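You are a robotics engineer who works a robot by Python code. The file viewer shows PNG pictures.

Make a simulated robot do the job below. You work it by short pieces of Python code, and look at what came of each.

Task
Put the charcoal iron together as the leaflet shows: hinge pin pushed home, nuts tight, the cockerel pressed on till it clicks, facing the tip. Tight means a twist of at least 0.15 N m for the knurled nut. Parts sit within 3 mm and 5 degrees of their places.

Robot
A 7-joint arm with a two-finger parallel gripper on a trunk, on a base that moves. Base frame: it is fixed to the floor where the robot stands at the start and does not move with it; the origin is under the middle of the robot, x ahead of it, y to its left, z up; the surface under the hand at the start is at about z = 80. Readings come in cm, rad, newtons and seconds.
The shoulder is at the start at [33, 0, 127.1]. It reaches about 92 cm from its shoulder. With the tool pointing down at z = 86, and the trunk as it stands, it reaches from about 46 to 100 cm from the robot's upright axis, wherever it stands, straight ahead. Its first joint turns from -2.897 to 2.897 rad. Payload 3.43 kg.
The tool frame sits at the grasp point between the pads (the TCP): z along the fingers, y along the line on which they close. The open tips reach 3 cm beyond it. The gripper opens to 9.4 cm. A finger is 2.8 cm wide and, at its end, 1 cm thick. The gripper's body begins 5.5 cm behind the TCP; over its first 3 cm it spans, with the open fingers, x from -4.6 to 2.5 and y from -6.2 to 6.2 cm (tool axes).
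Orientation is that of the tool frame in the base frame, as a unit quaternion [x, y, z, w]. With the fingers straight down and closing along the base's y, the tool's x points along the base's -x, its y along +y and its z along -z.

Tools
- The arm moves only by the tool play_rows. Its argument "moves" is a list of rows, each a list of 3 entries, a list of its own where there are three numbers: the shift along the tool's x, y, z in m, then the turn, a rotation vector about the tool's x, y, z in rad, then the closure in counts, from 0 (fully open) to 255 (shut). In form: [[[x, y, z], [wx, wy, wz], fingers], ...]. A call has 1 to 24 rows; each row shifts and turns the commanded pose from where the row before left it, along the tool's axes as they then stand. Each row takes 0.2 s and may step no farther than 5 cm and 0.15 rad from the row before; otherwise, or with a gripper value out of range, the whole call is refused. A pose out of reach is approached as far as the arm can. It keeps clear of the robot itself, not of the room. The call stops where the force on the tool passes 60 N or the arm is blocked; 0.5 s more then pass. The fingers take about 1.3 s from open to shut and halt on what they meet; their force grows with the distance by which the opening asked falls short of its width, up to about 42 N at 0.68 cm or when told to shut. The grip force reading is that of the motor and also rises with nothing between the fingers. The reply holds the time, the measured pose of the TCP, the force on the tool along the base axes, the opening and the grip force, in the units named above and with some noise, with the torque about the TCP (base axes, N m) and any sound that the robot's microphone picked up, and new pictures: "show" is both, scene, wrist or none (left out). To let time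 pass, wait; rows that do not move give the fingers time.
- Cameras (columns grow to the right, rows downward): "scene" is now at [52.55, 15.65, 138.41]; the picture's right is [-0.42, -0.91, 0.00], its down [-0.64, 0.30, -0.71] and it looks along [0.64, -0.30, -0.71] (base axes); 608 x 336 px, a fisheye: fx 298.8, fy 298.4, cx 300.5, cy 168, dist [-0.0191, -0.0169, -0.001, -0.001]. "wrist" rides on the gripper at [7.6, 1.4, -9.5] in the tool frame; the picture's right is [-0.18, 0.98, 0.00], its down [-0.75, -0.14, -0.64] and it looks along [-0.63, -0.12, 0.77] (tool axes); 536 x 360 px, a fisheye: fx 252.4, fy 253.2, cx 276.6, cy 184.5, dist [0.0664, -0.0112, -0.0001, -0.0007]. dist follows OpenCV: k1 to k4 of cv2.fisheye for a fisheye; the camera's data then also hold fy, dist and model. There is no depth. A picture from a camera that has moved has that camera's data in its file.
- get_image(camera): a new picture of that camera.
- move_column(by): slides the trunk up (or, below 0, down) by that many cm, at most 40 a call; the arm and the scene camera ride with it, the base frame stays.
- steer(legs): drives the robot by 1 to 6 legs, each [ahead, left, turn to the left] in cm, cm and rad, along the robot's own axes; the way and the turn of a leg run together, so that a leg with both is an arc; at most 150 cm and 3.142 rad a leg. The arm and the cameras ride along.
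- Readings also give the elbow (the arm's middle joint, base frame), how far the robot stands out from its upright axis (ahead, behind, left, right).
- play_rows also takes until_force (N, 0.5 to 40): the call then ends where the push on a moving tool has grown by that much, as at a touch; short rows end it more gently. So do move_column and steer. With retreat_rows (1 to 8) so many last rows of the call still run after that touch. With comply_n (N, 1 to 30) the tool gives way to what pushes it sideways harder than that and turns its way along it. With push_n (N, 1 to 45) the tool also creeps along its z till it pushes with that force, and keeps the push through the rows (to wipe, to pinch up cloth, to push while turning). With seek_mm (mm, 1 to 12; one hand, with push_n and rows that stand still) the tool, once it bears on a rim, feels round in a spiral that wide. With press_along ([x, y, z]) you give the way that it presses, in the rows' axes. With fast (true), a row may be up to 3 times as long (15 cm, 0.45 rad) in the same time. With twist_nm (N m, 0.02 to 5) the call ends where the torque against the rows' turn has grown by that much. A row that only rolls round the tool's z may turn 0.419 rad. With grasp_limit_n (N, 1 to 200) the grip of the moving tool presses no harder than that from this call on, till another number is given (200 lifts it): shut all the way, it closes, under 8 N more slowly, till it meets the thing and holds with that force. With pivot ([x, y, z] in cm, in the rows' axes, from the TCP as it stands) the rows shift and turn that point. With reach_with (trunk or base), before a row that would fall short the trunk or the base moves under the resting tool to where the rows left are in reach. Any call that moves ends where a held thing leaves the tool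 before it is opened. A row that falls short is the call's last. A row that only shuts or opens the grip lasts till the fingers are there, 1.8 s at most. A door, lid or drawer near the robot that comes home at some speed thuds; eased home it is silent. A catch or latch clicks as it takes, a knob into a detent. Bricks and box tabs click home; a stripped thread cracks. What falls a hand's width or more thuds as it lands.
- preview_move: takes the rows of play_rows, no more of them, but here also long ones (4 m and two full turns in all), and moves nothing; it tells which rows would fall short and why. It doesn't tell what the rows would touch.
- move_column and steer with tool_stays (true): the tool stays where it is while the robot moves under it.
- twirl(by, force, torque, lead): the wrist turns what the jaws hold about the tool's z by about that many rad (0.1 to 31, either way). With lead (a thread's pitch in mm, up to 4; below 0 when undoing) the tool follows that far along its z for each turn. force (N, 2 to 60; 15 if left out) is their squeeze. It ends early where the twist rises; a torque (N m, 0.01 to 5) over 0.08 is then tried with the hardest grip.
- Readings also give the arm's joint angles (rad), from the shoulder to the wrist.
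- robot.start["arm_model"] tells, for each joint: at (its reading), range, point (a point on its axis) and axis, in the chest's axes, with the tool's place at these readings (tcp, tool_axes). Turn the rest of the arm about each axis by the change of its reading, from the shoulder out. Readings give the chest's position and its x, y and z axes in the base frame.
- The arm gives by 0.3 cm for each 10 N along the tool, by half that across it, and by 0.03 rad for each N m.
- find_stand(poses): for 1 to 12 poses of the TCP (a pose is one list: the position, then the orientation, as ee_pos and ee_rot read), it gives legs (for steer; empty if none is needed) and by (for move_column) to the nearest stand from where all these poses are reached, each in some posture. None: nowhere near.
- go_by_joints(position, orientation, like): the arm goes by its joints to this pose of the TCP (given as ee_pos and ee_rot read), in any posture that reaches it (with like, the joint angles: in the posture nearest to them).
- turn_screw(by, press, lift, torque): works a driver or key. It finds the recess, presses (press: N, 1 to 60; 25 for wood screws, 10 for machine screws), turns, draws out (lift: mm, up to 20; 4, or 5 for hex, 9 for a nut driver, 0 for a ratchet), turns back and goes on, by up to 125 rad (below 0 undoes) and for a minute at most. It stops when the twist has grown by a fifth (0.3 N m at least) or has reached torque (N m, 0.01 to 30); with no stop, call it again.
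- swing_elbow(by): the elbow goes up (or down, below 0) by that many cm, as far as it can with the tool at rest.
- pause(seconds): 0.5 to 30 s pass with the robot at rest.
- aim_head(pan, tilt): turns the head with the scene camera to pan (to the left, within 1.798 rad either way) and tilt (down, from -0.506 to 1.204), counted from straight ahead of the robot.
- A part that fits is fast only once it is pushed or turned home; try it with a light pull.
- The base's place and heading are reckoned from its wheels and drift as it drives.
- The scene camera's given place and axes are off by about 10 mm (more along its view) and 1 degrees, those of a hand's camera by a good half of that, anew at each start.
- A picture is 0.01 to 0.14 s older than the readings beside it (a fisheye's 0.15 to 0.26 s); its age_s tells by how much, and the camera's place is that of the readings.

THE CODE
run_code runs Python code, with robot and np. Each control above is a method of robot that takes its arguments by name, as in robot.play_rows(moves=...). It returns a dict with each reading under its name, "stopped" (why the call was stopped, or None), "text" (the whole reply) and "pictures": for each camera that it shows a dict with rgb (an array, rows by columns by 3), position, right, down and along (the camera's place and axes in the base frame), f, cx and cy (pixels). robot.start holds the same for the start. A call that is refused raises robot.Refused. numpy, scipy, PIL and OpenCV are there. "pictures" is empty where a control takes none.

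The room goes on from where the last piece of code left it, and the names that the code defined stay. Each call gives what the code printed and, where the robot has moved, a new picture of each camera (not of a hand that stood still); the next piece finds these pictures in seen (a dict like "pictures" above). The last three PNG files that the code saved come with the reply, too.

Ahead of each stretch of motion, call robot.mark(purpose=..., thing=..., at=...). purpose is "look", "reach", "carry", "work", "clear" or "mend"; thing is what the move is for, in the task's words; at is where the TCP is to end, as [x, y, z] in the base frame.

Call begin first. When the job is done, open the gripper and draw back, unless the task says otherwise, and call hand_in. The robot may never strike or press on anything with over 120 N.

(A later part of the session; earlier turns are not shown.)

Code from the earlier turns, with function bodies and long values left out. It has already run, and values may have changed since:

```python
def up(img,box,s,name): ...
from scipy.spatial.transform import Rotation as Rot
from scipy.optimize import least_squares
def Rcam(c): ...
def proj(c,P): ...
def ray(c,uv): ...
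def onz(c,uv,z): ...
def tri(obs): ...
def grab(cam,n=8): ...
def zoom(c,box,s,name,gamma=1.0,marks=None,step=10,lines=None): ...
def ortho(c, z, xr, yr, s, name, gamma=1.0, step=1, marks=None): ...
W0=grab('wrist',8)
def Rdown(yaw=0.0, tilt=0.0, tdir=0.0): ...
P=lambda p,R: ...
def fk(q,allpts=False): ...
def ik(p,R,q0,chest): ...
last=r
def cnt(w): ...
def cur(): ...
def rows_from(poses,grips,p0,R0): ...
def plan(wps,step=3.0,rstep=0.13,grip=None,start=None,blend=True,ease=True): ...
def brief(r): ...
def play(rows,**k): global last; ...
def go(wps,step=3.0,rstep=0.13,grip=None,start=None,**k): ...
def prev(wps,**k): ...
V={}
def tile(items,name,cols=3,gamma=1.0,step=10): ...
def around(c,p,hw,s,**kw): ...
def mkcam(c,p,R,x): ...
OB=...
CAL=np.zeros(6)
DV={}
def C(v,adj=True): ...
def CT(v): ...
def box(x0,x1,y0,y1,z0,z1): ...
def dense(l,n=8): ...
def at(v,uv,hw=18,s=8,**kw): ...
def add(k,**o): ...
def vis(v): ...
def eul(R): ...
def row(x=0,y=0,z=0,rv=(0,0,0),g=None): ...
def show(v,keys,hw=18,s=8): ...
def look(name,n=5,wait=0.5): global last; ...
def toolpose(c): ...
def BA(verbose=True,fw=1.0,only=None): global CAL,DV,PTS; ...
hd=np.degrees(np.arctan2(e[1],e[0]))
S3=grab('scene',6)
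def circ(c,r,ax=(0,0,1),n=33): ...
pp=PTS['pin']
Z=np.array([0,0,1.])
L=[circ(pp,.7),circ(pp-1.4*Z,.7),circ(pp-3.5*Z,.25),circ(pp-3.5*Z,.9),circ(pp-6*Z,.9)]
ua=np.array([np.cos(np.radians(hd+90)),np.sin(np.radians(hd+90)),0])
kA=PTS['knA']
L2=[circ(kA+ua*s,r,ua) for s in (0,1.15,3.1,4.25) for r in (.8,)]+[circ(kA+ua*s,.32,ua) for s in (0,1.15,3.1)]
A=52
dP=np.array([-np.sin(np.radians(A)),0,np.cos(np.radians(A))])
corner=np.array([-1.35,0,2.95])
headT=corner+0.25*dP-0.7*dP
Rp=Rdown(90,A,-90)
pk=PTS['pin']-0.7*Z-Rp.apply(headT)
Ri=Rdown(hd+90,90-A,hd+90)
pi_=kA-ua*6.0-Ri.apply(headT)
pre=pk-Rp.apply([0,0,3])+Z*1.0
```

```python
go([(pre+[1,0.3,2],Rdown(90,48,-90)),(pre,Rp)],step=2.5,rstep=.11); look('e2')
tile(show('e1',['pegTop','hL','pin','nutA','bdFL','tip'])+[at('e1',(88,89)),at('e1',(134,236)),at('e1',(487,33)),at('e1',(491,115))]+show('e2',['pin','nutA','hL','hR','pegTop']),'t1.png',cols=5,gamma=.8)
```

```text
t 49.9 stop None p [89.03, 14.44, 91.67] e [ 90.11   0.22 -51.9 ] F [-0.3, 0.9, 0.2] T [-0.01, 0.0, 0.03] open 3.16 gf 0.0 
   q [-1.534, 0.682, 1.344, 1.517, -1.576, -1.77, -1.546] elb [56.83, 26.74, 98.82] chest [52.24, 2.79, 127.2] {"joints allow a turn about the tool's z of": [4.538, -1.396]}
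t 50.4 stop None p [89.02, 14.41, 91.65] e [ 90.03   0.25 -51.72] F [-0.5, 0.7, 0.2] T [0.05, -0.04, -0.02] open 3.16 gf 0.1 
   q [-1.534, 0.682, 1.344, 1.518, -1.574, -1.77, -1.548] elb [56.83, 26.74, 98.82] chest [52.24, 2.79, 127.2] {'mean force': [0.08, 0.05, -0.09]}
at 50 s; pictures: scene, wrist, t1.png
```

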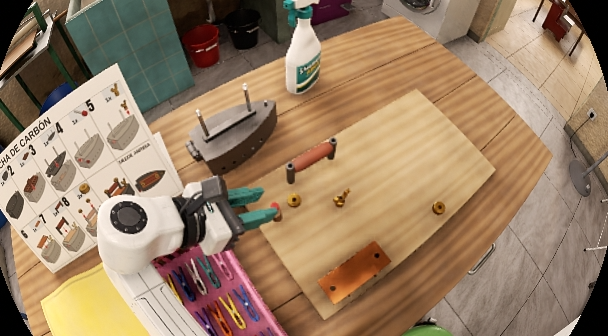

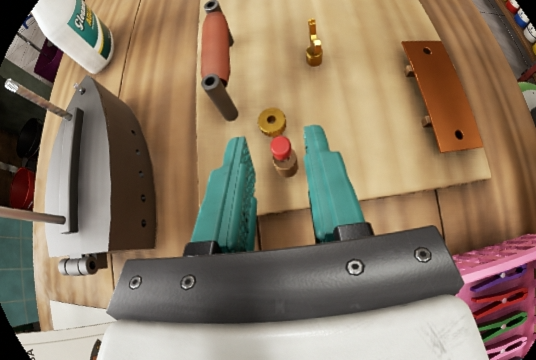

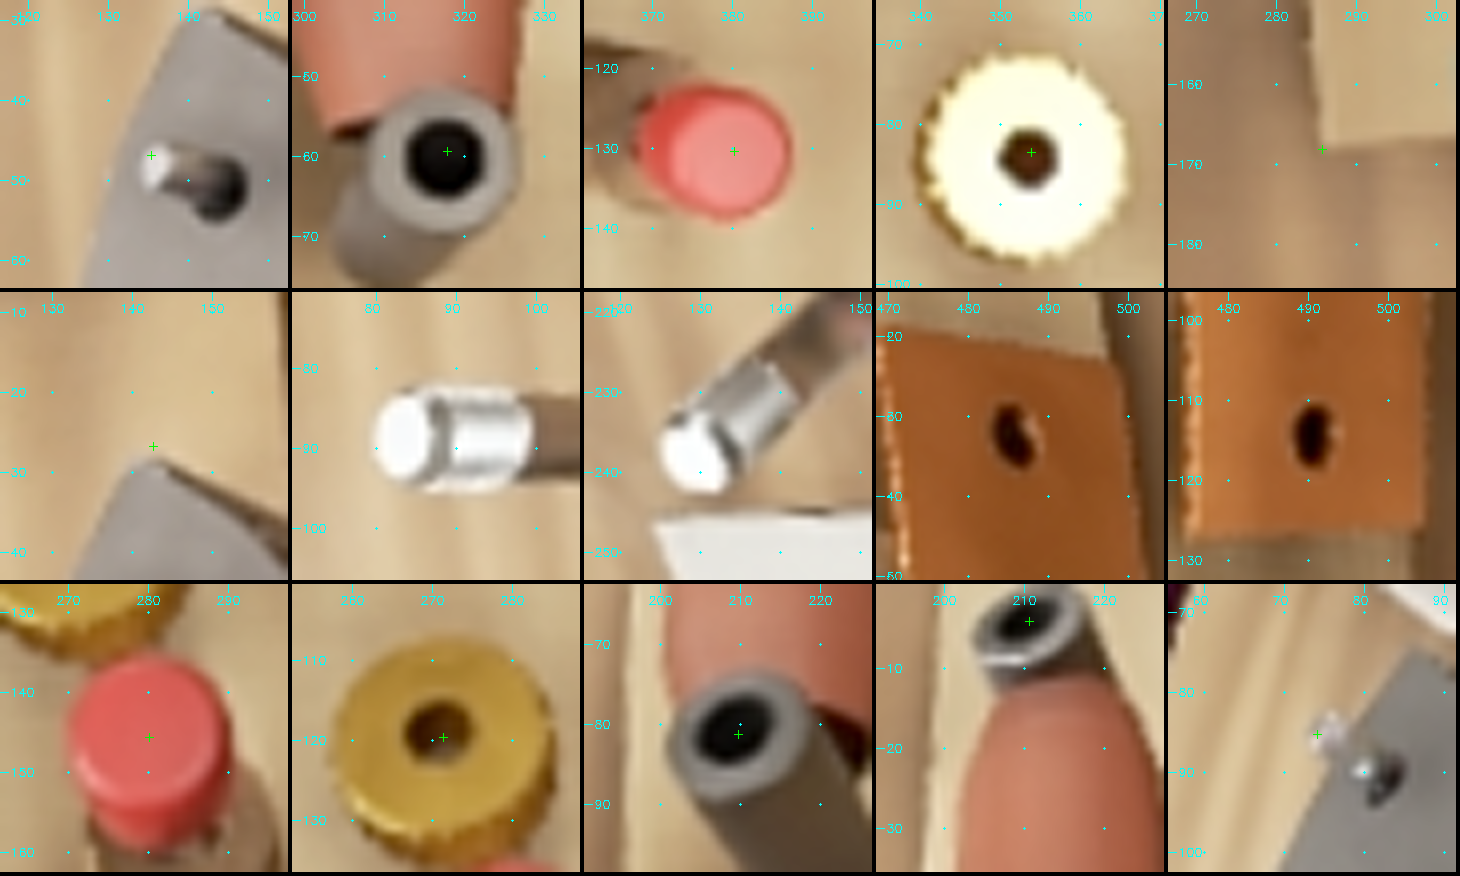

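```python
add('pegTop',e1=(135.8,48.3),e2=(75.3,85.3),d4=(246.8,13.6)); add('hL',e1=(317.4,60.2),e2=(209.2,80.8),d4=(502.5,81.4)); add('pin',e1=(379.6,131),e2=(279.6,144.9),d4=(516.1,157.8))
add('nutA',e1=(353.5,84.2),e2=(270.7,118.9)); add('bdFL',e1=(285.4,168.4),d4=(393.1,162.4)); add('hR',e2=(210.4,3.7))
BA(only=['e1','e2','d4','pin','knA'])
print(onz(mkcam(W0,*toolpose(W0),CAL),[[120,62],[303,10],[200,237]],88.1))
q=np.array(last['joint angles']); ch=np.array(last['chest position'])
q2,e=ik(pk,Rp,q,ch); print(q2,fk(q2,True)+ch)
tile([at('e2',(80,265),30,8),at('e2',(428,50),30,8),at('e2',(459,134),30,8),at('e2',(20,88),30,8),at('e2',(313,42),30,8),at('e1',(397,20),30,8)],'t1.png',gamma=.7)
```

```text
rot deg [-0.564 -0.28  -0.746] t [ 0.34  -0.243 -0.118] sd [0.062 0.076 0.074] [0.043 0.021 0.092] f [ 1.368  2.988  0.11  -0.   ] cost 67.80654923462936
pin [89.03 10.74 87.13] 
bdFL [98.03 14.73 81.11] {'a3': [0.2, -0.5], 'd3': [-0.7, 0.0]}
inNear [104.44  16.53  87.01] {'a1': [0.3, -0.5]}
studR [ 86.95 -28.31  91.01] {'a3': [-0.0, 0.6], 'c2': [-0.7, 0.5]}
knA [106.14  18.22  87.33] 
ribR [ 88.   -27.63  83.25] {'a2': [-0.5, 0.3]}
d4 [ 0.01  0.01 -0.08] [ 0.07 -0.04  0.03]
e1 [-0.02  0.01 -0.02] [-0.04 -0.06  0.03]
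e2 [ 0.03 -0.06  0.03] [-0.04  0.06  0.03]
[[63.266 22.41  88.1  ]
 [62.953 41.556 88.1  ]
 [91.502 21.365 88.1  ]]
[-1.548  0.626  1.389  1.51  -1.523 -1.731 -1.517] [[ 52.22    2.77  137.23 ]
 [ 52.22    2.77  127.23 ]
 [ 52.373   9.292 118.212]
 [ 56.429  24.975  97.567]
 [ 66.633  28.808  95.106]
 [ 89.03   28.385 101.459]
 [ 89.033  22.869  97.149]]
at 50 s; pictures: t1.png
```

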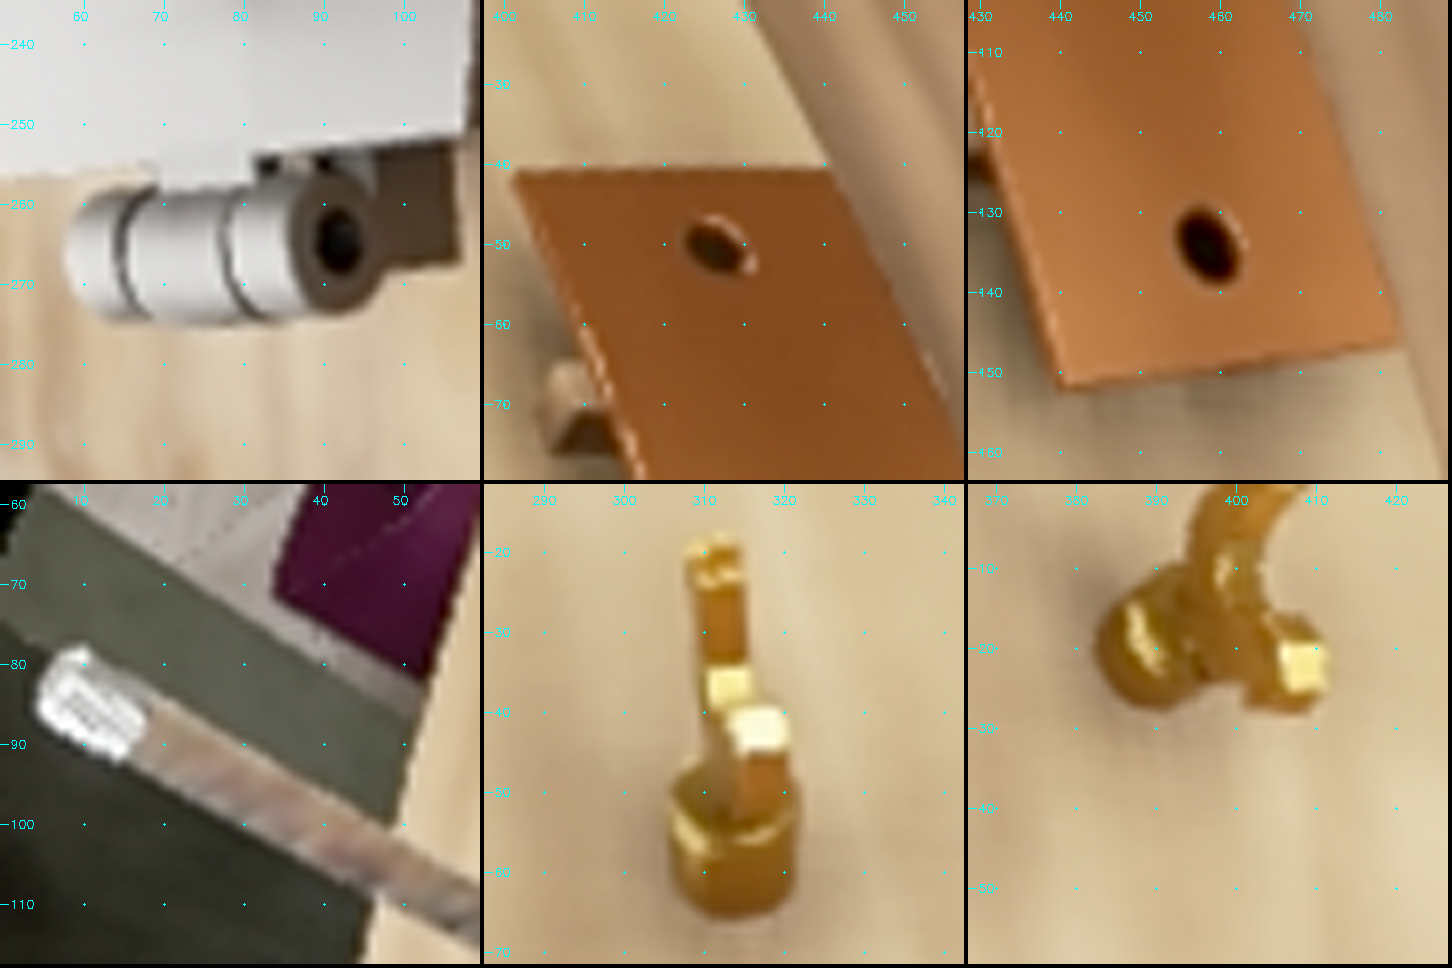

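```python
add('knA',e2=(91.6,264.4))
add('shA',e1=(486.2,32.3),e2=(427,50.1)); add('shB',e1=(490.9,114.5),e2=(458.8,134.0))
add('sF',e1=(83,88.7),e2=(7.2,82.5))
last=robot.swing_elbow(by=7); brief(last)
pk=PTS['pin']-0.7*Z-Rp.apply(headT)
go([(pk,Rp)],step=1.2,grip=cnt(2.6),start=vis('e2')); look('e3')
tile(show('e3',['pin','nutA','hL','hR','pegTop','knA','shA','shB']),'t1.png',cols=4,gamma=.8)
```

```text
t 51.5 stop None p [89.02, 14.4, 91.68] e [ 90.07   0.33 -51.64] F [0.3, 0.1, -0.3] T [0.01, 0.03, -0.04] open 3.16 gf 0.1 
   q [-1.564, 0.969, 1.703, 1.527, -1.88, -1.454, -1.497] elb [56.26, 33.28, 105.9] chest [52.16, 2.83, 127.26] {}
t 52.9 stop None p [89.1, 12.34, 88.94] e [ 89.85   0.07 -52.19] F [-0.9, -0.1, 0.0] T [-0.02, 0.0, 0.0] open 2.56 gf 0.1 
   q [-1.559, 0.909, 1.735, 1.513, -1.831, -1.417, -1.478] elb [56.69, 31.53, 104.05] chest [52.16, 2.84, 127.25] {"joints allow a turn about the tool's z of": [4.363, -1.571]}
t 53.4 stop None p [89.09, 12.34, 88.94] e [ 89.85   0.07 -52.19] F [0.1, 1.1, -0.2] T [-0.02, 0.0, 0.0] open 2.56 gf 0.0 
   q [-1.56, 0.909, 1.735, 1.513, -1.831, -1.417, -1.478] elb [56.69, 31.53, 104.05] chest [52.16, 2.84, 127.25] {'mean force': [0.32, -0.19, -0.23]}
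Traceback (most recent call last):
  File "code36", line 8, in <module>
    tile(show('e3',['pin','nutA','hL','hR','pegTop','knA','shA','shB']),'t1.png',cols=4,gamma=.8)
         ~~~~^^^^^^^^^^^^^^^^^^^^^^^^^^^^^^^^^^^^^^^^^^^^^^^^^^^^^^^^^^
  File "code24", line 5, in show
    p=PTS[k] if isinstance(k,str) else k
      ~~~^^^
KeyError: 'shA'
at 53 s; pictures: scene, wrist
```

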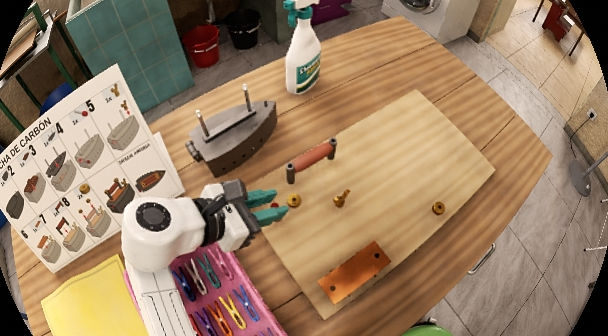

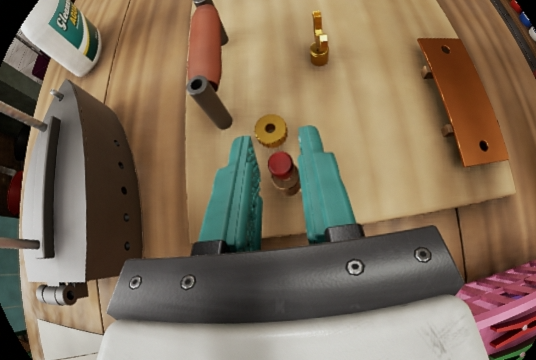

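```python
BA(only=['shA','shB','sF','knA'])
tile(show('e3',['pin','nutA','hL','pegTop','knA','shA','shB']),'t1.png',cols=4,gamma=.8)
```

```text
rot deg [-0.561 -0.283 -0.745] t [ 0.34  -0.243 -0.117] sd [0.061 0.075 0.074] [0.043 0.021 0.092] f [ 1.368  2.989  0.11  -0.   ] cost 67.975329891103
bdFL [98.03 14.73 81.11] {'a3': [0.2, -0.5], 'd3': [-0.7, 0.0]}
inNear [104.44  16.53  87.01] {'a1': [0.3, -0.6]}
studR [ 86.95 -28.31  91.01] {'a3': [-0.0, 0.6], 'c2': [-0.7, 0.4]}
knA [106.14  18.22  87.33] 
ribR [ 88.   -27.64  83.25] {'a2': [-0.5, 0.3]}
shA [71.92  0.16 82.65] 
shB [71.96 10.21 82.69] 
sF [108.98   4.26  96.16]
at 53 s; pictures: t1.png
```

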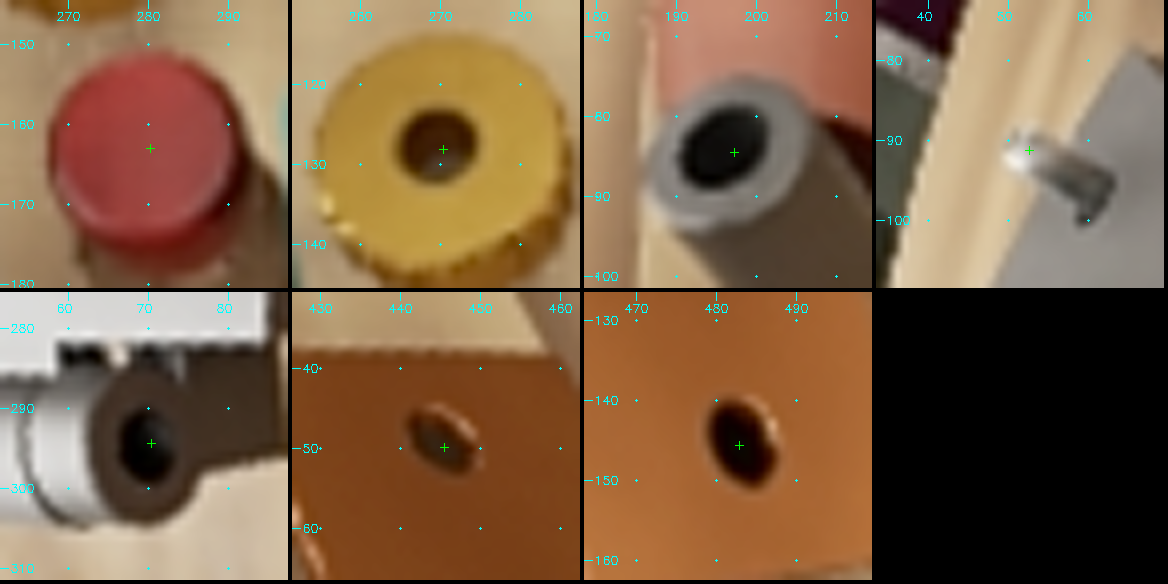

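```python
add('pin',e3=(279.2,162.4)); add('nutA',e3=(269.6,127.8)); add('hL',e3=(195.8,83.8)); add('pegTop',e3=(51.6,91.2)); add('knA',e3=(69.9,294.6)); add('shA',e3=(445.2,48.8)); add('shB',e3=(483.4,145.1))
BA(only=['e3','pin','knA'])
p,R=vis('e3'); topT=R.inv().apply(PTS['pin']-p); dT=R.inv().apply(-Z); print(topT,topT+.7*dT,headT,dT)
assert np.linalg.norm(topT+.7*dT-headT)<.3
play([row(g=255)]); look('e4',wait=0)
robot.mark(purpose='carry',thing='hinge pin',at=(pi_+3*ua).tolist())
p,R=cur()
r=go([(p+4.2*Z,R)],step=1.0)
if not r['stopped']:
    kA=PTS['knA']; pi_=kA-ua*8.5-Ri.apply(topT)
    p,R=cur()
    go([(p+[.5,.5,1.5],Rdown(85,48,-90)),(pi_+[-1.0,-.5,2.5],Rdown(8,36,0)),(pi_,Ri)],step=2.5,rstep=.13); look('f1')
    zoom(C('f1'),(200,130,380,260),7,'c1.png',gamma=.7,marks=[kA])
```

```text
rot deg [-0.568 -0.289 -0.74 ] t [ 0.335 -0.243 -0.131] sd [0.059 0.073 0.072] [0.042 0.02  0.081] f [ 1.363  2.973  0.109 -0.004] cost 70.3371263815801
pin [89.04 10.74 87.15] 
bdFL [98.04 14.73 81.13] {'a3': [0.2, -0.5], 'd3': [-0.8, 0.0]}
inNear [104.44  16.53  87.03] {'a1': [0.3, -0.5]}
studR [ 86.96 -28.31  91.03] {'a3': [-0.0, 0.6], 'c2': [-0.7, 0.5]}
knA [106.15  18.22  87.33] 
ribR [ 88.01 -27.63  83.27] {'a2': [-0.5, 0.3]}
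e3 [ 0.05 -0.04 -0.07] [-0.04  0.   -0.07]
[-0.39   0.023  2.349] [-0.942  0.025  2.78 ] [-0.995  0.     2.673] [-0.788  0.002  0.615]
t 54.4 stop None p [89.05, 12.3, 88.9] e [ 89.85   0.07 -52.19] F [-0.4, -0.8, -0.3] T [0.01, 0.01, -0.01] open 1.33 gf 42.2 
   q [-1.559, 0.911, 1.733, 1.513, -1.833, -1.417, -1.48] elb [56.69, 31.53, 104.05] chest [52.16, 2.84, 127.25] {'mean force': [-0.02, -0.11, 0.07], "joints allow a turn about the tool's z of": [4.363, -1.571]}
t 56.1 stop None p [89.14, 12.43, 93.0] e [ 89.85   0.07 -52.19] F [-0.3, -0.2, -0.8] T [-0.01, 0.0, 0.03] open 1.33 gf 42.7 
   q [-1.557, 0.963, 1.698, 1.595, -1.873, -1.429, -1.562] elb [56.56, 33.13, 105.56] chest [52.16, 2.84, 127.21] {"joints allow a turn about the tool's z of": [4.538, -1.745]}
t 60.1 stop None p [95.83, 17.54, 89.0] e [  4.24 -38.09   2.8 ] F [0.0, -0.4, 0.4] T [-0.02, 0.0, -0.02] open 1.33 gf 41.8 
   q [-1.504, 1.222, 1.887, 2.025, -0.634, -0.962, -0.84] elb [57.68, 36.91, 113.26] chest [52.17, 2.79, 127.26] {"joints allow a turn about the tool's z of": [0.524, -3.316]}
t 60.6 stop None p [95.82, 17.53, 89.02] e [  4.34 -38.13   2.71] F [0.2, 1.1, -0.6] T [-0.03, 0.01, -0.01] open 1.33 gf 42.0 
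   q [-1.506, 1.222, 1.885, 2.026, -0.635, -0.963, -0.84] elb [57.68, 36.91, 113.26] chest [52.17, 2.79, 127.26] {'mean force': [0.27, -0.49, 0.19]}
at 61 s; pictures: scene, wrist, c1.png
```

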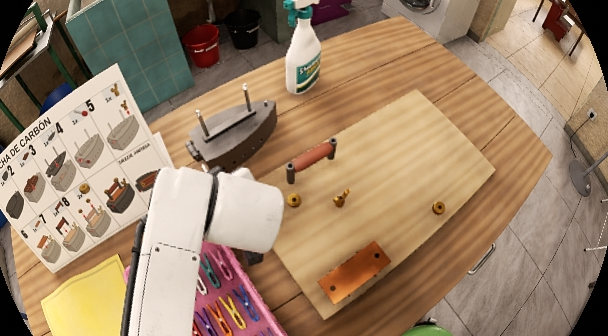

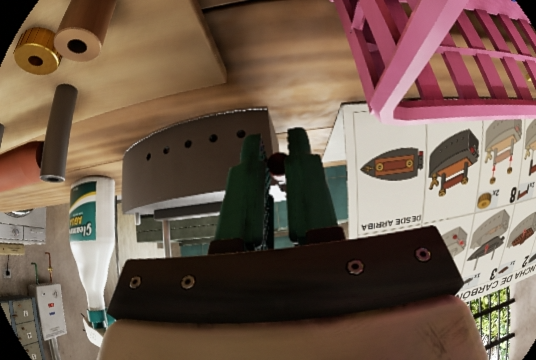

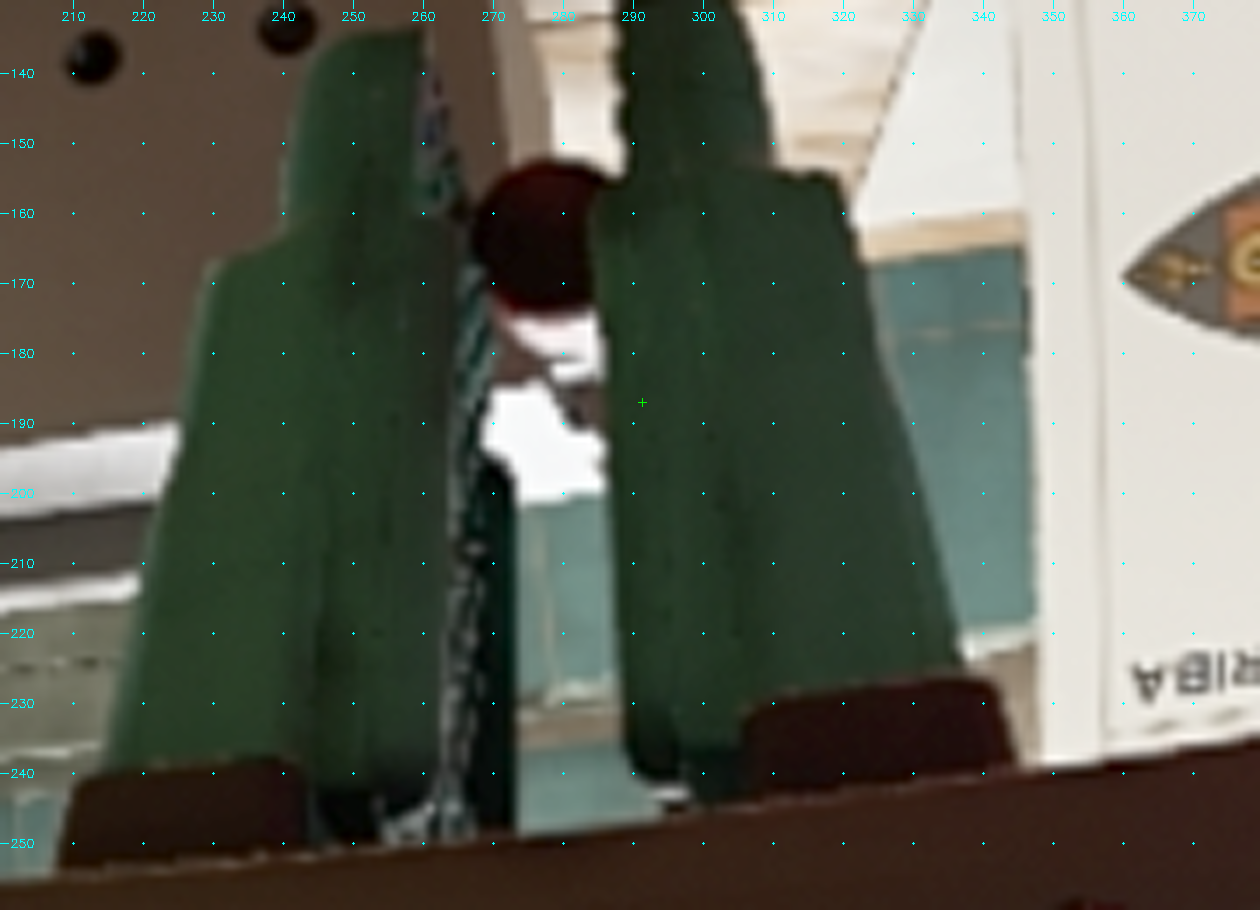

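```python
Lp=[circ(topT,.7,dT),circ(topT+1.4*dT,.7,dT),circ(topT+5.8*dT,.25,dT)]
tile([(CT(v),(260,145,305,195),10,dict(lines=Lp)) for v in ['e3','e4','f1']]+[(CT(v),(260,145,305,195),10) for v in ['e3','e4','f1']],'t2.png',gamma=.55)
tile(show('f1',['nutA','hL','pegTop'])+[at('f1',u) for u in [(75,45),(241,134),(213,138),(187,144),(165,151),(266,111),(344,105)]]+[at('c2',u) for u in [(371,18),(350,35),(332,55),(316,77)]]+[at('e3',u) for u in [(127,246),(126,217),(124,190),(121,165)]]+[at('a3',u) for u in [(490,212),(470,218)]],'t1.png',cols=5,gamma=.6)
```

```text
at 61 s; pictures: t2.png, t1.png
```

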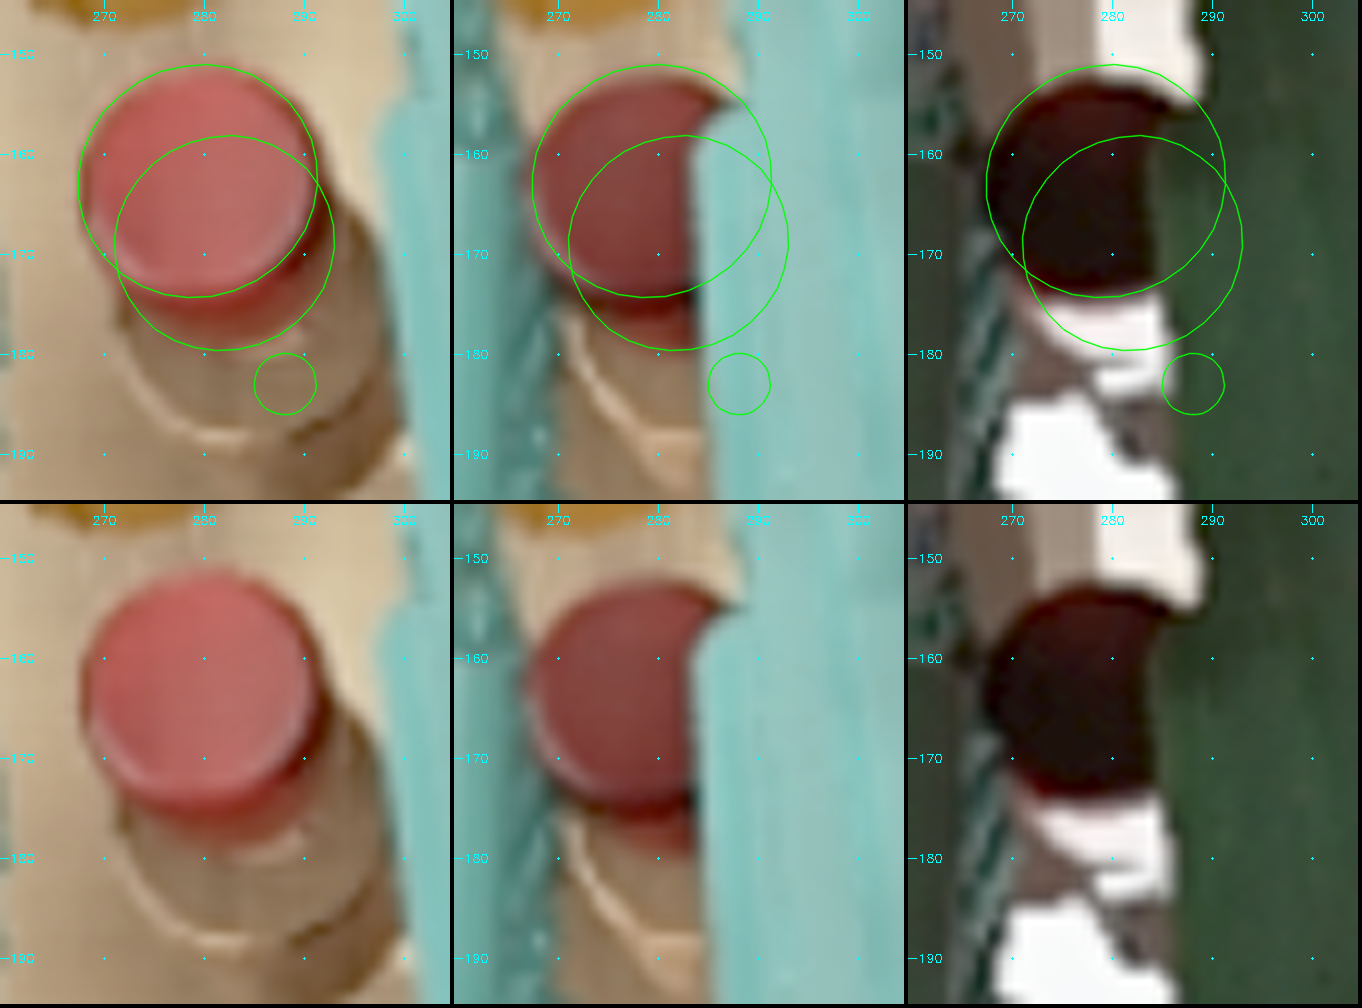

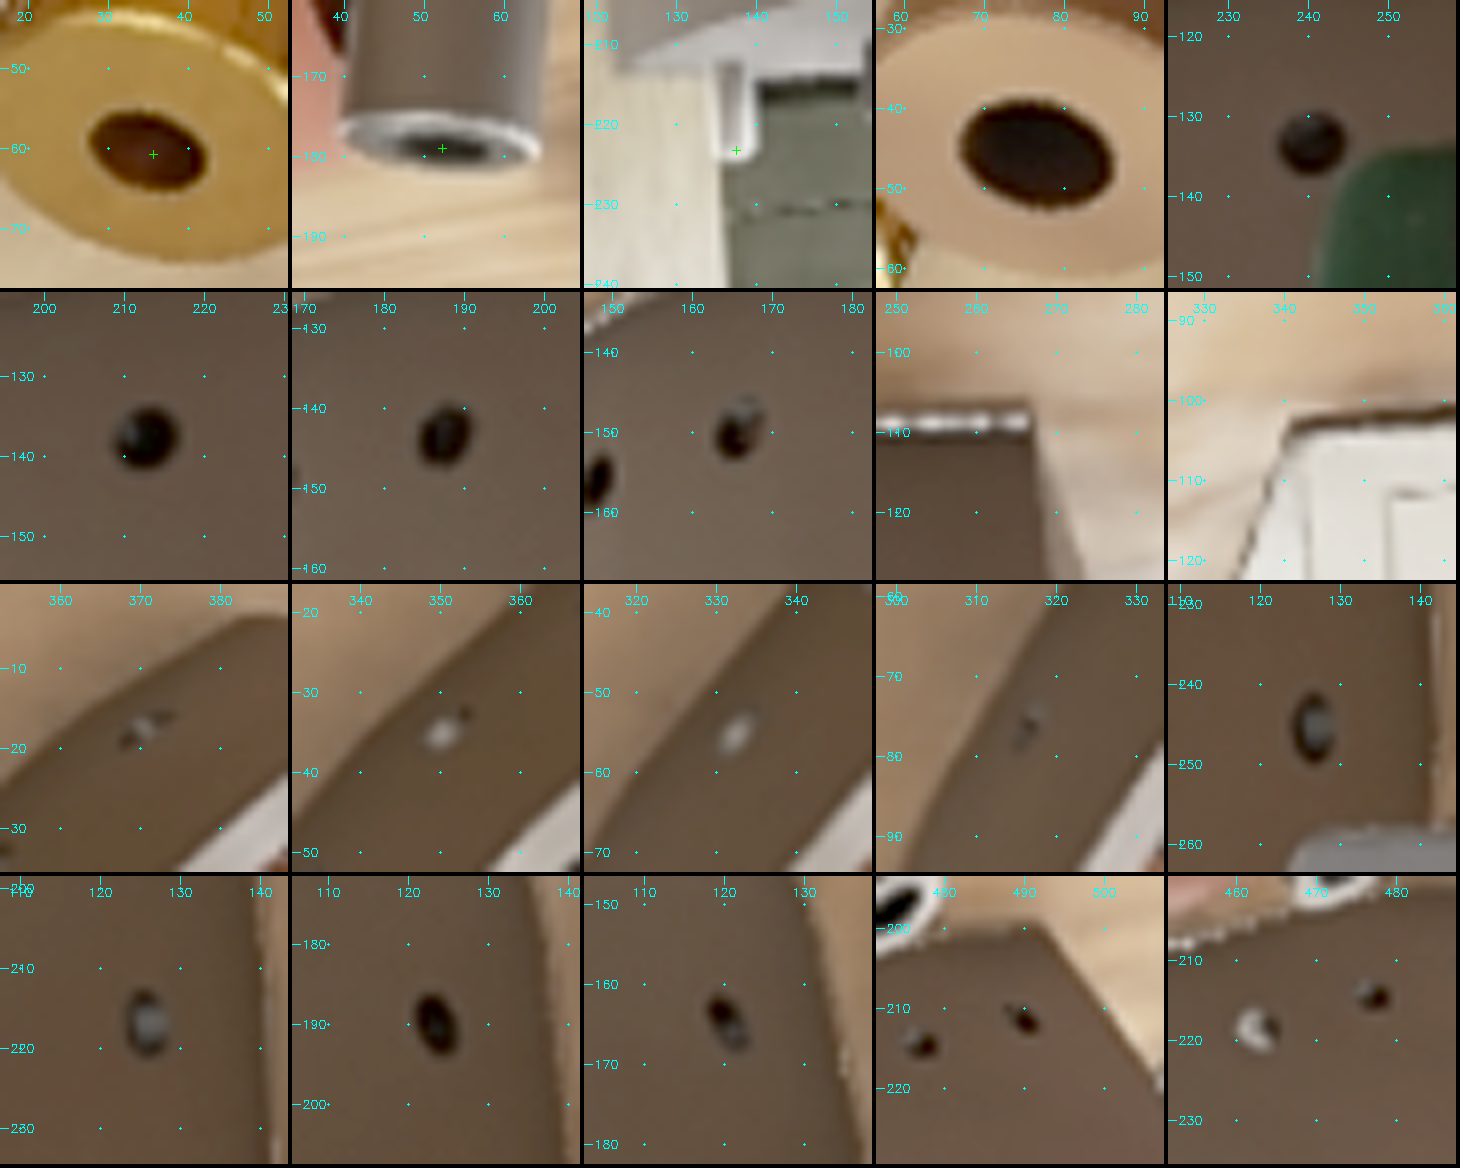

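```python
add('nutA',f1=(35,60.2)); add('hL',f1=(52.1,178.9)); add('pegTop',f1=(137.4,223.8))
add('holder',f1=(76.5,45.8),a2=(397.8,113.8),a3=(516.2,132.8),w1=(77.6,128.2))
add('v1',f1=(240.5,133.4),c2=(370.6,17.6),e3=(126.6,245.4),a3=(489.7,211.3))
add('v2',f1=(212.6,137.7),c2=(350.6,34.8),e3=(125.8,216.8),a3=(476.9,214.4))
add('v3',f1=(187.6,143.5),c2=(332.3,55.2),e3=(123.6,190),a3=(462.6,218.7))
add('v4',f1=(165.9,149.7),c2=(316.4,76.8),e3=(120.4,165.1))
BA(only=['f1','knA','holder','v1','v2'])
def shift_px(P,duv):
    c=CT('f1'); uv=proj(c,P)[0]+duv; d=np.linalg.norm(P-c['position']); return c['position']+ray(c,uv)[0]*d
p,R=vis('e3'); topT=shift_px(R.inv().apply(PTS['pin']-p),np.array([-.5,.8])); dT=R.inv().apply(-Z); dT[1]=0; print(topT,dT)
def pinrep(v):
    p,R=vis(v); kA=PTS['knA']; wa=np.cross(Z,ua); top=p+R.apply(topT); d=R.apply(dT); tip=top+5.8*d
    print('dir',d@wa,d[2],'top u',(top-kA)@ua,'tip off (u,w,z)',np.array([(tip-kA)@ua,(tip-kA)@wa,(tip-kA)[2]]))
pinrep('f1')
kA=PTS['knA']; go([(kA-ua*6.4-Ri.apply(topT),Ri)],step=.8,start=vis('f1'),until_force=3); look('f2')
tile(show('f2',['nutA','hL','pegTop','holder','v1','v2','v3','v4'])+[(CT('f2'),(262,155,298,191),8,dict(lines=[circ(topT,.7,dT),circ(topT+1.4*dT,.7,dT)]))],'t1.png',cols=5,gamma=.6)
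```

```text
rot deg [-0.585 -0.272 -0.731] t [ 0.318 -0.248 -0.103] sd [0.056 0.068 0.067] [0.037 0.019 0.068] f [ 1.359  2.984  0.103 -0.005] cost 78.92611543933155
bdFL [98.04 14.73 81.11] {'a3': [0.3, -0.6], 'd3': [-0.8, 0.0]}
studR [ 86.96 -28.32  91.  ] {'a3': [-0.0, 0.5], 'c2': [-0.7, 0.4]}
knA [106.16  18.22  87.29] 
ribR [ 88.02 -27.64  83.24] {'a2': [-0.5, 0.3]}
holder [89.02 10.74 84.24] 
v1 [103.6   14.46  82.6 ] 
v2 [103.57  11.95  82.61] 
f1 [ 0.13  0.01 -0.01] [ 0.04 -0.02  0.03]
[-0.427 -0.015  2.34 ] [-0.789  0.     0.614]
dir 0.006627093473147499 0.00497278099654632 top u -8.50229643390431 tip off (u,w,z) [-2.703 -0.166  0.273]
t 62.0 stop None p [98.06, 17.89, 88.71] e [  3.73 -38.01   2.38] F [0.0, -0.2, 0.2] T [0.01, 0.03, -0.01] open 1.33 gf 41.8 
   q [-1.452, 1.234, 1.873, 1.951, -0.667, -0.927, -0.826] elb [59.82, 37.0, 114.03] chest [52.17, 2.79, 127.22] {"joints allow a turn about the tool's z of": [0.524, -3.316]}
t 62.5 stop None p [98.04, 17.88, 88.72] e [  3.73 -38.01   2.38] F [-0.2, -0.1, -1.0] T [0.01, 0.03, -0.02] open 1.33 gf 41.8 
   q [-1.452, 1.234, 1.873, 1.953, -0.665, -0.927, -0.826] elb [59.82, 37.0, 114.03] chest [52.17, 2.79, 127.22] {'mean force': [-0.03, 0.15, 0.39]}
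at 63 s; pictures: scene, wrist, t1.png
```

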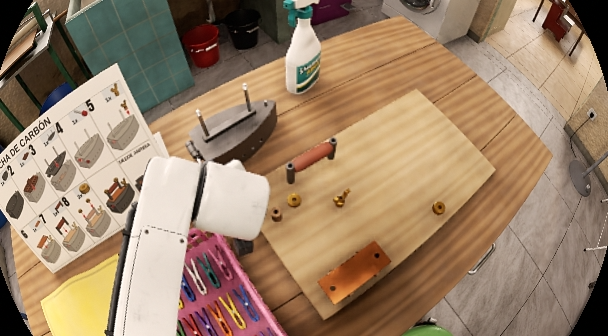

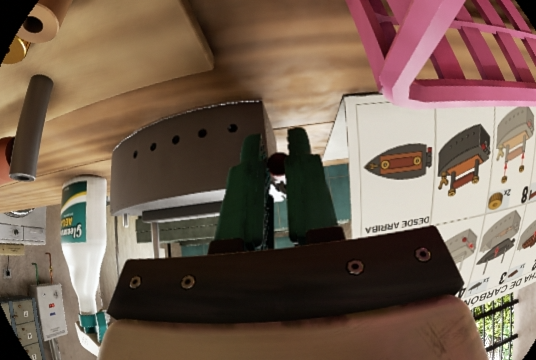

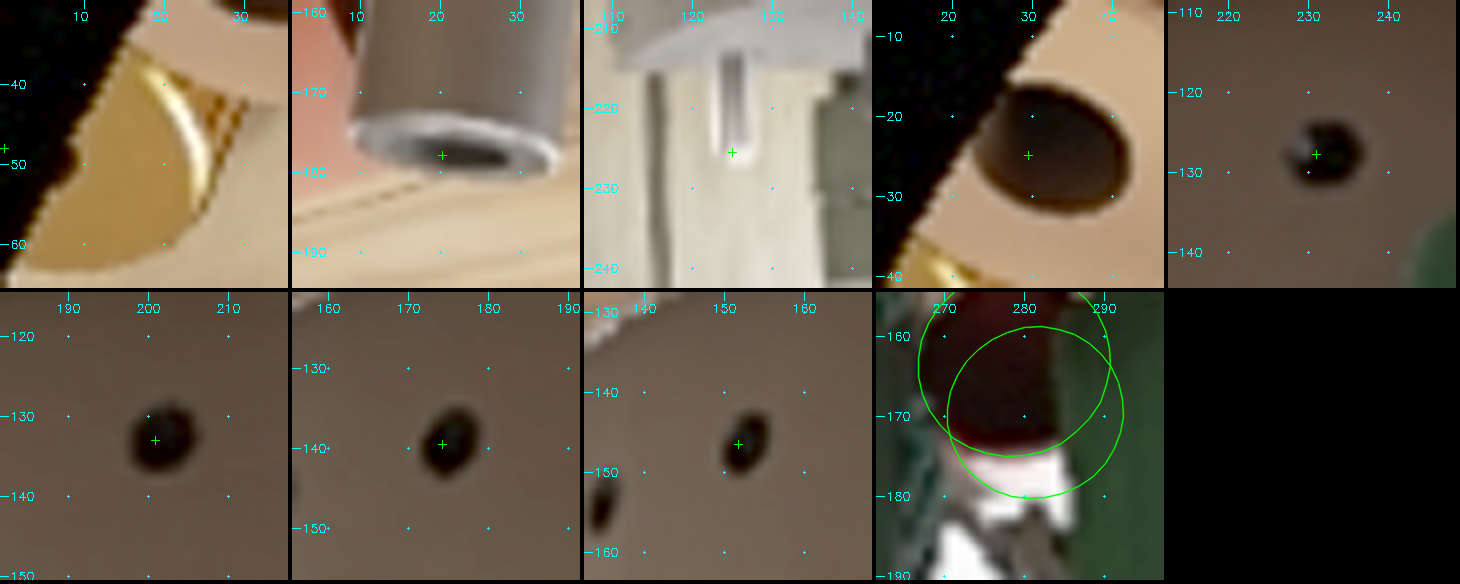

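```python
add('hL',f2=(21.8,177.4)); add('pegTop',f2=(125.5,225.8)); add('holder',f2=(32.2,24.1)); add('v1',f2=(232.2,127.6)); add('v2',f2=(201.8,132.8)); add('v3',f2=(175.1,139.3)); add('v4',f2=(152.6,146.3))
BA(only=['f2','knA']); pinrep('f2')
p,R=vis('f2'); kA=PTS['knA']; d=R.apply(dT); tip=p+R.apply(topT)+5.8*d; off=(tip-kA)-((tip-kA)@ua)*ua; print(off)
def brow(v,R=None,g=None,rv=(0,0,0)):
    R=R or cur()[1]; t=R.inv().apply(v); return row(*t,rv=R.inv().apply(np.array(rv,float)),g=g)
cu=(p+R.apply([-1.4,0,3])-kA)@ua; adv=-2.65-cu; print('corner u',cu,'advance',adv)
robot.mark(purpose='work',thing='hinge pin',at=(p+adv*ua).tolist())
r=play([brow(-off+.2*ua)]+[brow(ua*(adv-.2)/9)]*9,until_force=3.5); look('f3')
tile(show('f3',['pegTop','v1','v2','v3','v4'])+[(CT('f3'),(262,155,298,191),8,dict(lines=[circ(topT,.7,dT),circ(topT+1.4*dT,.7,dT)]))],'t1.png',cols=3,gamma=.6)
```

```text
rot deg [-0.592 -0.26  -0.725] t [ 0.316 -0.249 -0.122] sd [0.055 0.066 0.065] [0.034 0.019 0.062] f [ 1.358  2.971  0.105 -0.006] cost 80.61104186325198
bdFL [98.05 14.73 81.12] {'a3': [0.3, -0.6], 'd3': [-0.8, 0.0]}
studR [ 86.96 -28.31  91.01] {'a3': [-0.0, 0.5], 'c2': [-0.7, 0.4]}
knA [106.17  18.23  87.3 ] 
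ribR [ 88.01 -27.64  83.25] {'a2': [-0.5, 0.3]}
f2 [0.02 0.03 0.04] [-0.04 -0.06  0.03]
dir -0.000893736321823378 0.004202568135328385 top u -6.420038806987008 tip off (u,w,z) [-0.62   0.009 -0.073]
[-0.     0.009 -0.073]
corner u -5.247119872189683 advance 2.597119872189683
t 64.9 stop None p [100.55, 18.01, 88.74] e [  3.73 -38.01   2.38] F [0.4, 0.4, -0.5] T [-0.01, -0.01, 0.0] open 1.33 gf 41.7 
   q [-1.391, 1.232, 1.841, 1.874, -0.698, -0.913, -0.799] elb [62.15, 36.49, 113.9] chest [52.17, 2.79, 127.22] {"joints allow a turn about the tool's z of": [0.524, -3.316]}
t 65.4 stop None p [100.56, 18.01, 88.79] e [  3.73 -38.01   2.38] F [0.3, 0.0, 0.2] T [-0.01, -0.04, -0.02] open 1.33 gf 42.1 
   q [-1.391, 1.232, 1.84, 1.874, -0.7, -0.913, -0.799] elb [61.7, 36.19, 114.01] chest [52.17, 2.79, 127.22] {'mean force': [0.28, -0.31, 0.26]}
at 65 s; pictures: scene, wrist, t1.png
```

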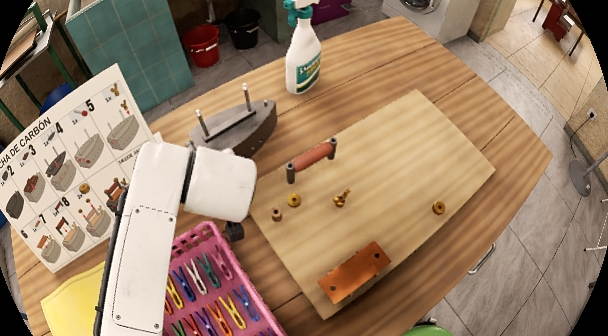

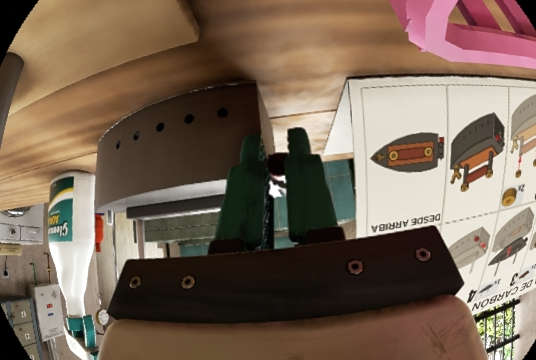

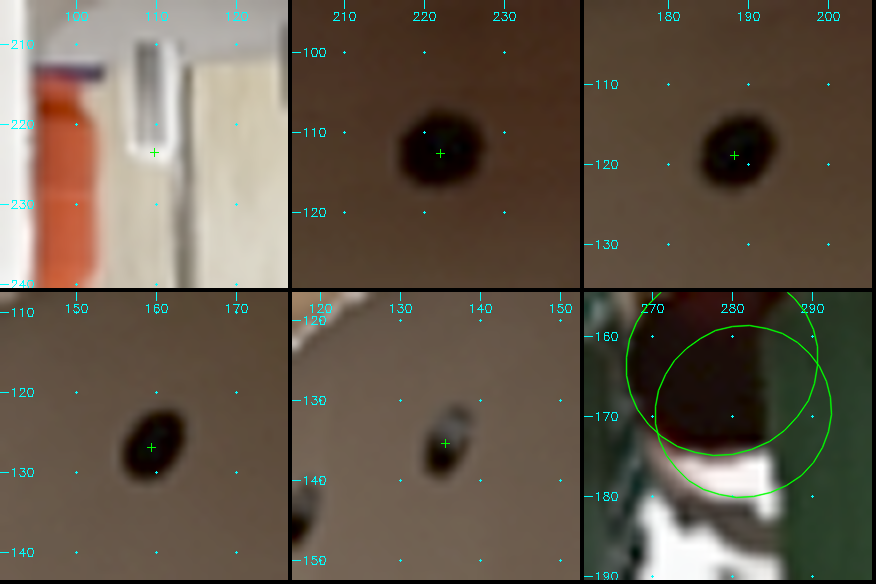

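```python
add('pegTop',f3=(109.6,223)); add('v1',f3=(222,112.1)); add('v2',f3=(188.6,118.3)); add('v3',f3=(159.6,126.5)); add('v4',f3=(135.7,135.2))
def loc(v,sp=.08,sr=.002):
    ks=[k for k in OB if v in OB[k] and k in PTS]; p,R=toolpose(V[v]); Pp=np.array([PTS[k] for k in ks]); uv=np.array([OB[k][v] for k in ks])
    f=lambda x:np.r_[(proj(mkcam(V[v],p+x[3:],Rot.from_rotvec(x[:3]).as_matrix()@R,CAL),Pp)-uv).ravel()/.3,x[:3]/sr,x[3:]/sp]
    s=least_squares(f,np.zeros(6),x_scale='jac'); DV[v]=s.x; print(v,np.degrees(s.x[:3]).round(2),s.x[3:].round(2),'res px',(s.fun[:-6]*.3).round(1))
loc('f3'); pinrep('f3')
wa=np.cross(Z,ua); cT=np.array([-1.36,0,2.98]); Rq=Rdown(hd+90,26,hd+90)
robot.mark(purpose='work',thing='hinge pin',at=(kA-1.4*ua+.55*wa-Rq.apply(cT)).tolist())
play([row(g=cnt(2.6))]); look('f4',wait=0)
p,R=vis('f3')
go([(p-1.4*ua,R),(kA-4.7*ua+.55*wa-.1*Z-Rq.apply(cT),Rq)],step=1.0,rstep=.1,start=(p,R)); look('f5')
tile([(C(v),(240,130,320,210),8,dict(marks=[kA,kA-3.9*ua,kA-2.5*ua])) for v in ['f4','f5']],'t1.png',cols=2,gamma=.6)
```

```text
f3 [-0.02 -0.01  0.02] [ 0.   -0.01  0.03] res px [ 0.1  0.1  0.1  0.1 -0.2  0.1 -0.1 -0.1  0.1 -0.2]
dir -0.0013602252591291275 0.003682075442342353 top u -3.8683964983243 tip off (u,w,z) [ 1.932 -0.032 -0.02 ]
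t 66.2 stop None p [100.6, 18.04, 88.77] e [  3.53 -37.77   1.81] F [0.1, -0.3, -0.7] T [-0.01, -0.01, 0.0] open 2.62 gf 0.1 
   q [-1.391, 1.234, 1.84, 1.868, -0.714, -0.908, -0.794] elb [62.22, 36.22, 113.96] chest [52.17, 2.79, 127.22] {'mean force': [-0.02, -0.05, -0.45], "joints allow a turn about the tool's z of": [0.524, -3.316]}
t 67.5 stop None p [99.02, 18.52, 89.35] e [  3.14 -25.62   1.42] F [0.2, 0.7, 0.5] T [0.0, 0.01, -0.01] open 2.62 gf 0.1 
   q [-1.328, 1.328, 1.847, 1.808, -0.972, -1.009, -0.709] elb [64.37, 36.45, 117.12] chest [52.17, 2.78, 127.26] {"joints allow a turn about the tool's z of": [0.524, -3.142]}
t 68.0 stop None p [99.05, 18.54, 89.34] e [  3.25 -25.87   1.33] F [-0.4, -0.7, -0.2] T [-0.01, 0.0, 0.01] open 2.62 gf 0.0 
   q [-1.33, 1.328, 1.847, 1.806, -0.972, -1.007, -0.707] elb [64.67, 36.59, 117.27] chest [52.17, 2.79, 127.26] {'mean force': [-0.01, 0.2, 0.15]}
at 68 s; pictures: scene, wrist, t1.png
```

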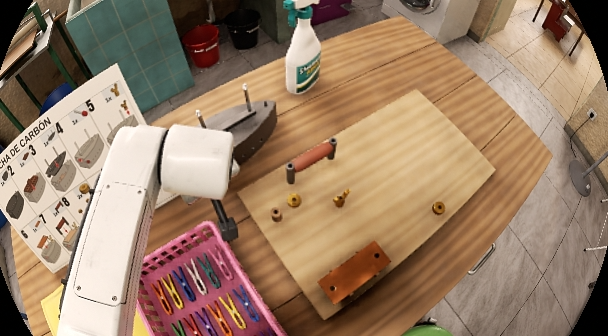

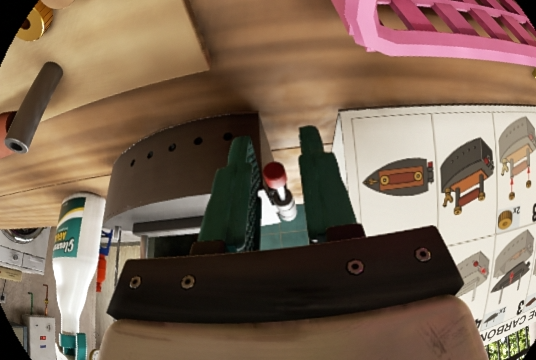

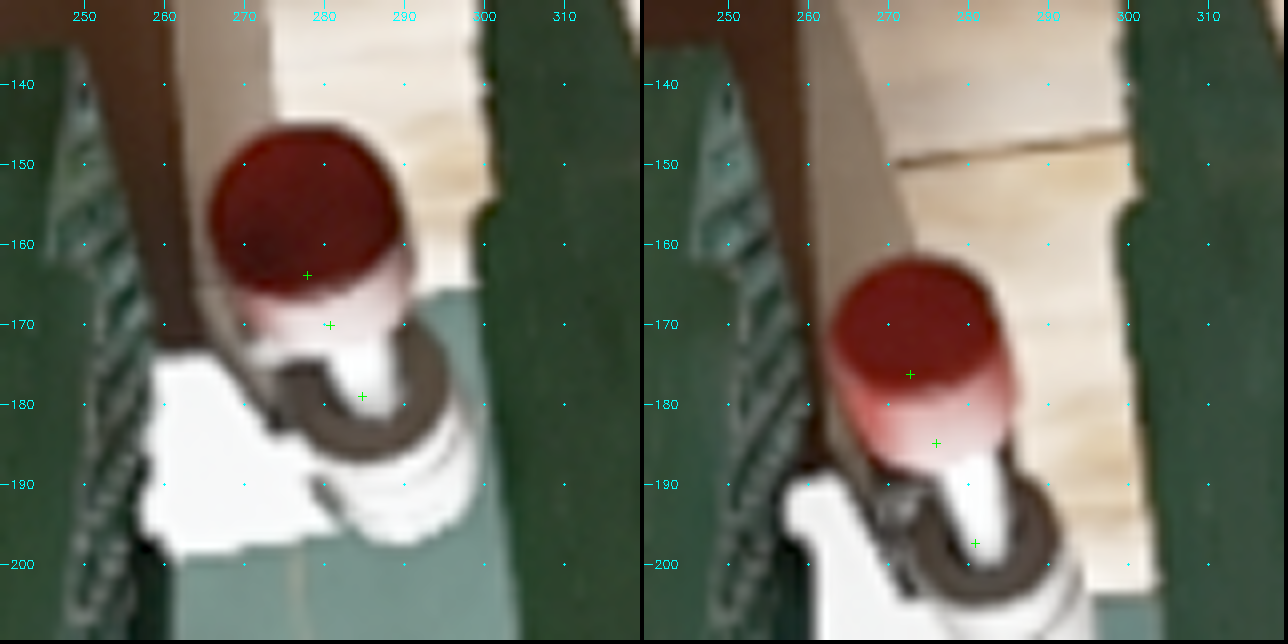

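```python
def uwz(P): d=P-kA; return np.array([d@ua,d@wa,d[2]])
add('knA',f5=(281.5,196.3)); loc('f5')
p,R=vis('f5'); c0=uwz(p+R.apply(cT)); print(c0)
play([row(g=255)])
pts_=[c0,[-4.2,.5,-.45],[-3.9,.5,-.43],[-3.6,.5,-.35],[-3.3,.5,-.27],[-3.0,.5,-.2],[-2.7,.5,-.15],[-2.4,.5,-.12],[-2.1,.5,-.1],[-1.8,.5,-.08],[-1.6,.5,-.08],[-1.4,.5,-.08],[-1.25,.5,-.08],[-1.1,.5,-.08]]
rows=[]
for a,b in zip(pts_[:-1],pts_[1:]):
    d=np.array(b)-a; rows.append(brow(d[0]*ua+d[1]*wa+d[2]*Z,R))
r=play(rows,until_force=6); look('f6')
p,R=vis('f6'); print(uwz(p+R.apply(cT)))
tile(show('f6',['pegTop','v1','v2','v3','v4','knA']),'t1.png',cols=3,gamma=.6)
```

```text
f5 [-0.   -0.02 -0.01] [ 0.03 -0.04  0.07] res px [-0.   0.1]
[-4.573  0.609  0.017]
t 69.2 stop None p [99.06, 18.54, 89.3] e [  3.25 -25.87   1.33] F [0.1, 0.3, 0.4] T [-0.01, 0.03, 0.01] open 0.01 gf 30.5 
   q [-1.33, 1.326, 1.847, 1.805, -0.972, -1.007, -0.707] elb [64.42, 36.69, 117.3] chest [52.17, 2.79, 127.26] {'mean force': [-0.09, -0.22, 0.08], "joints allow a turn about the tool's z of": [0.524, -3.142]}
t 72.2 stop None p [102.2, 18.47, 89.13] e [  3.23 -25.4    1.32] F [-5.2, 0.2, 0.9] T [0.01, 0.09, 0.0] open 0.01 gf 30.4 
   q [-1.255, 1.312, 1.812, 1.689, -1.011, -1.0, -0.653] elb [66.87, 35.4, 117.12] chest [52.15, 2.79, 127.27] {"joints allow a turn about the tool's z of": [0.698, -3.142]}
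t 72.7 stop None p [102.21, 18.46, 89.14] e [  3.23 -25.4    1.32] F [-5.1, -0.5, 0.3] T [0.0, 0.1, 0.01] open 0.01 gf 30.3 
   q [-1.253, 1.312, 1.812, 1.689, -1.012, -1.0, -0.651] elb [66.77, 35.6, 117.15] chest [52.16, 2.79, 127.27] {'mean force': [-5.1, 0.44, -0.38]}
[-1.408  0.46  -0.237]
at 73 s; pictures: scene, wrist, t1.png
```

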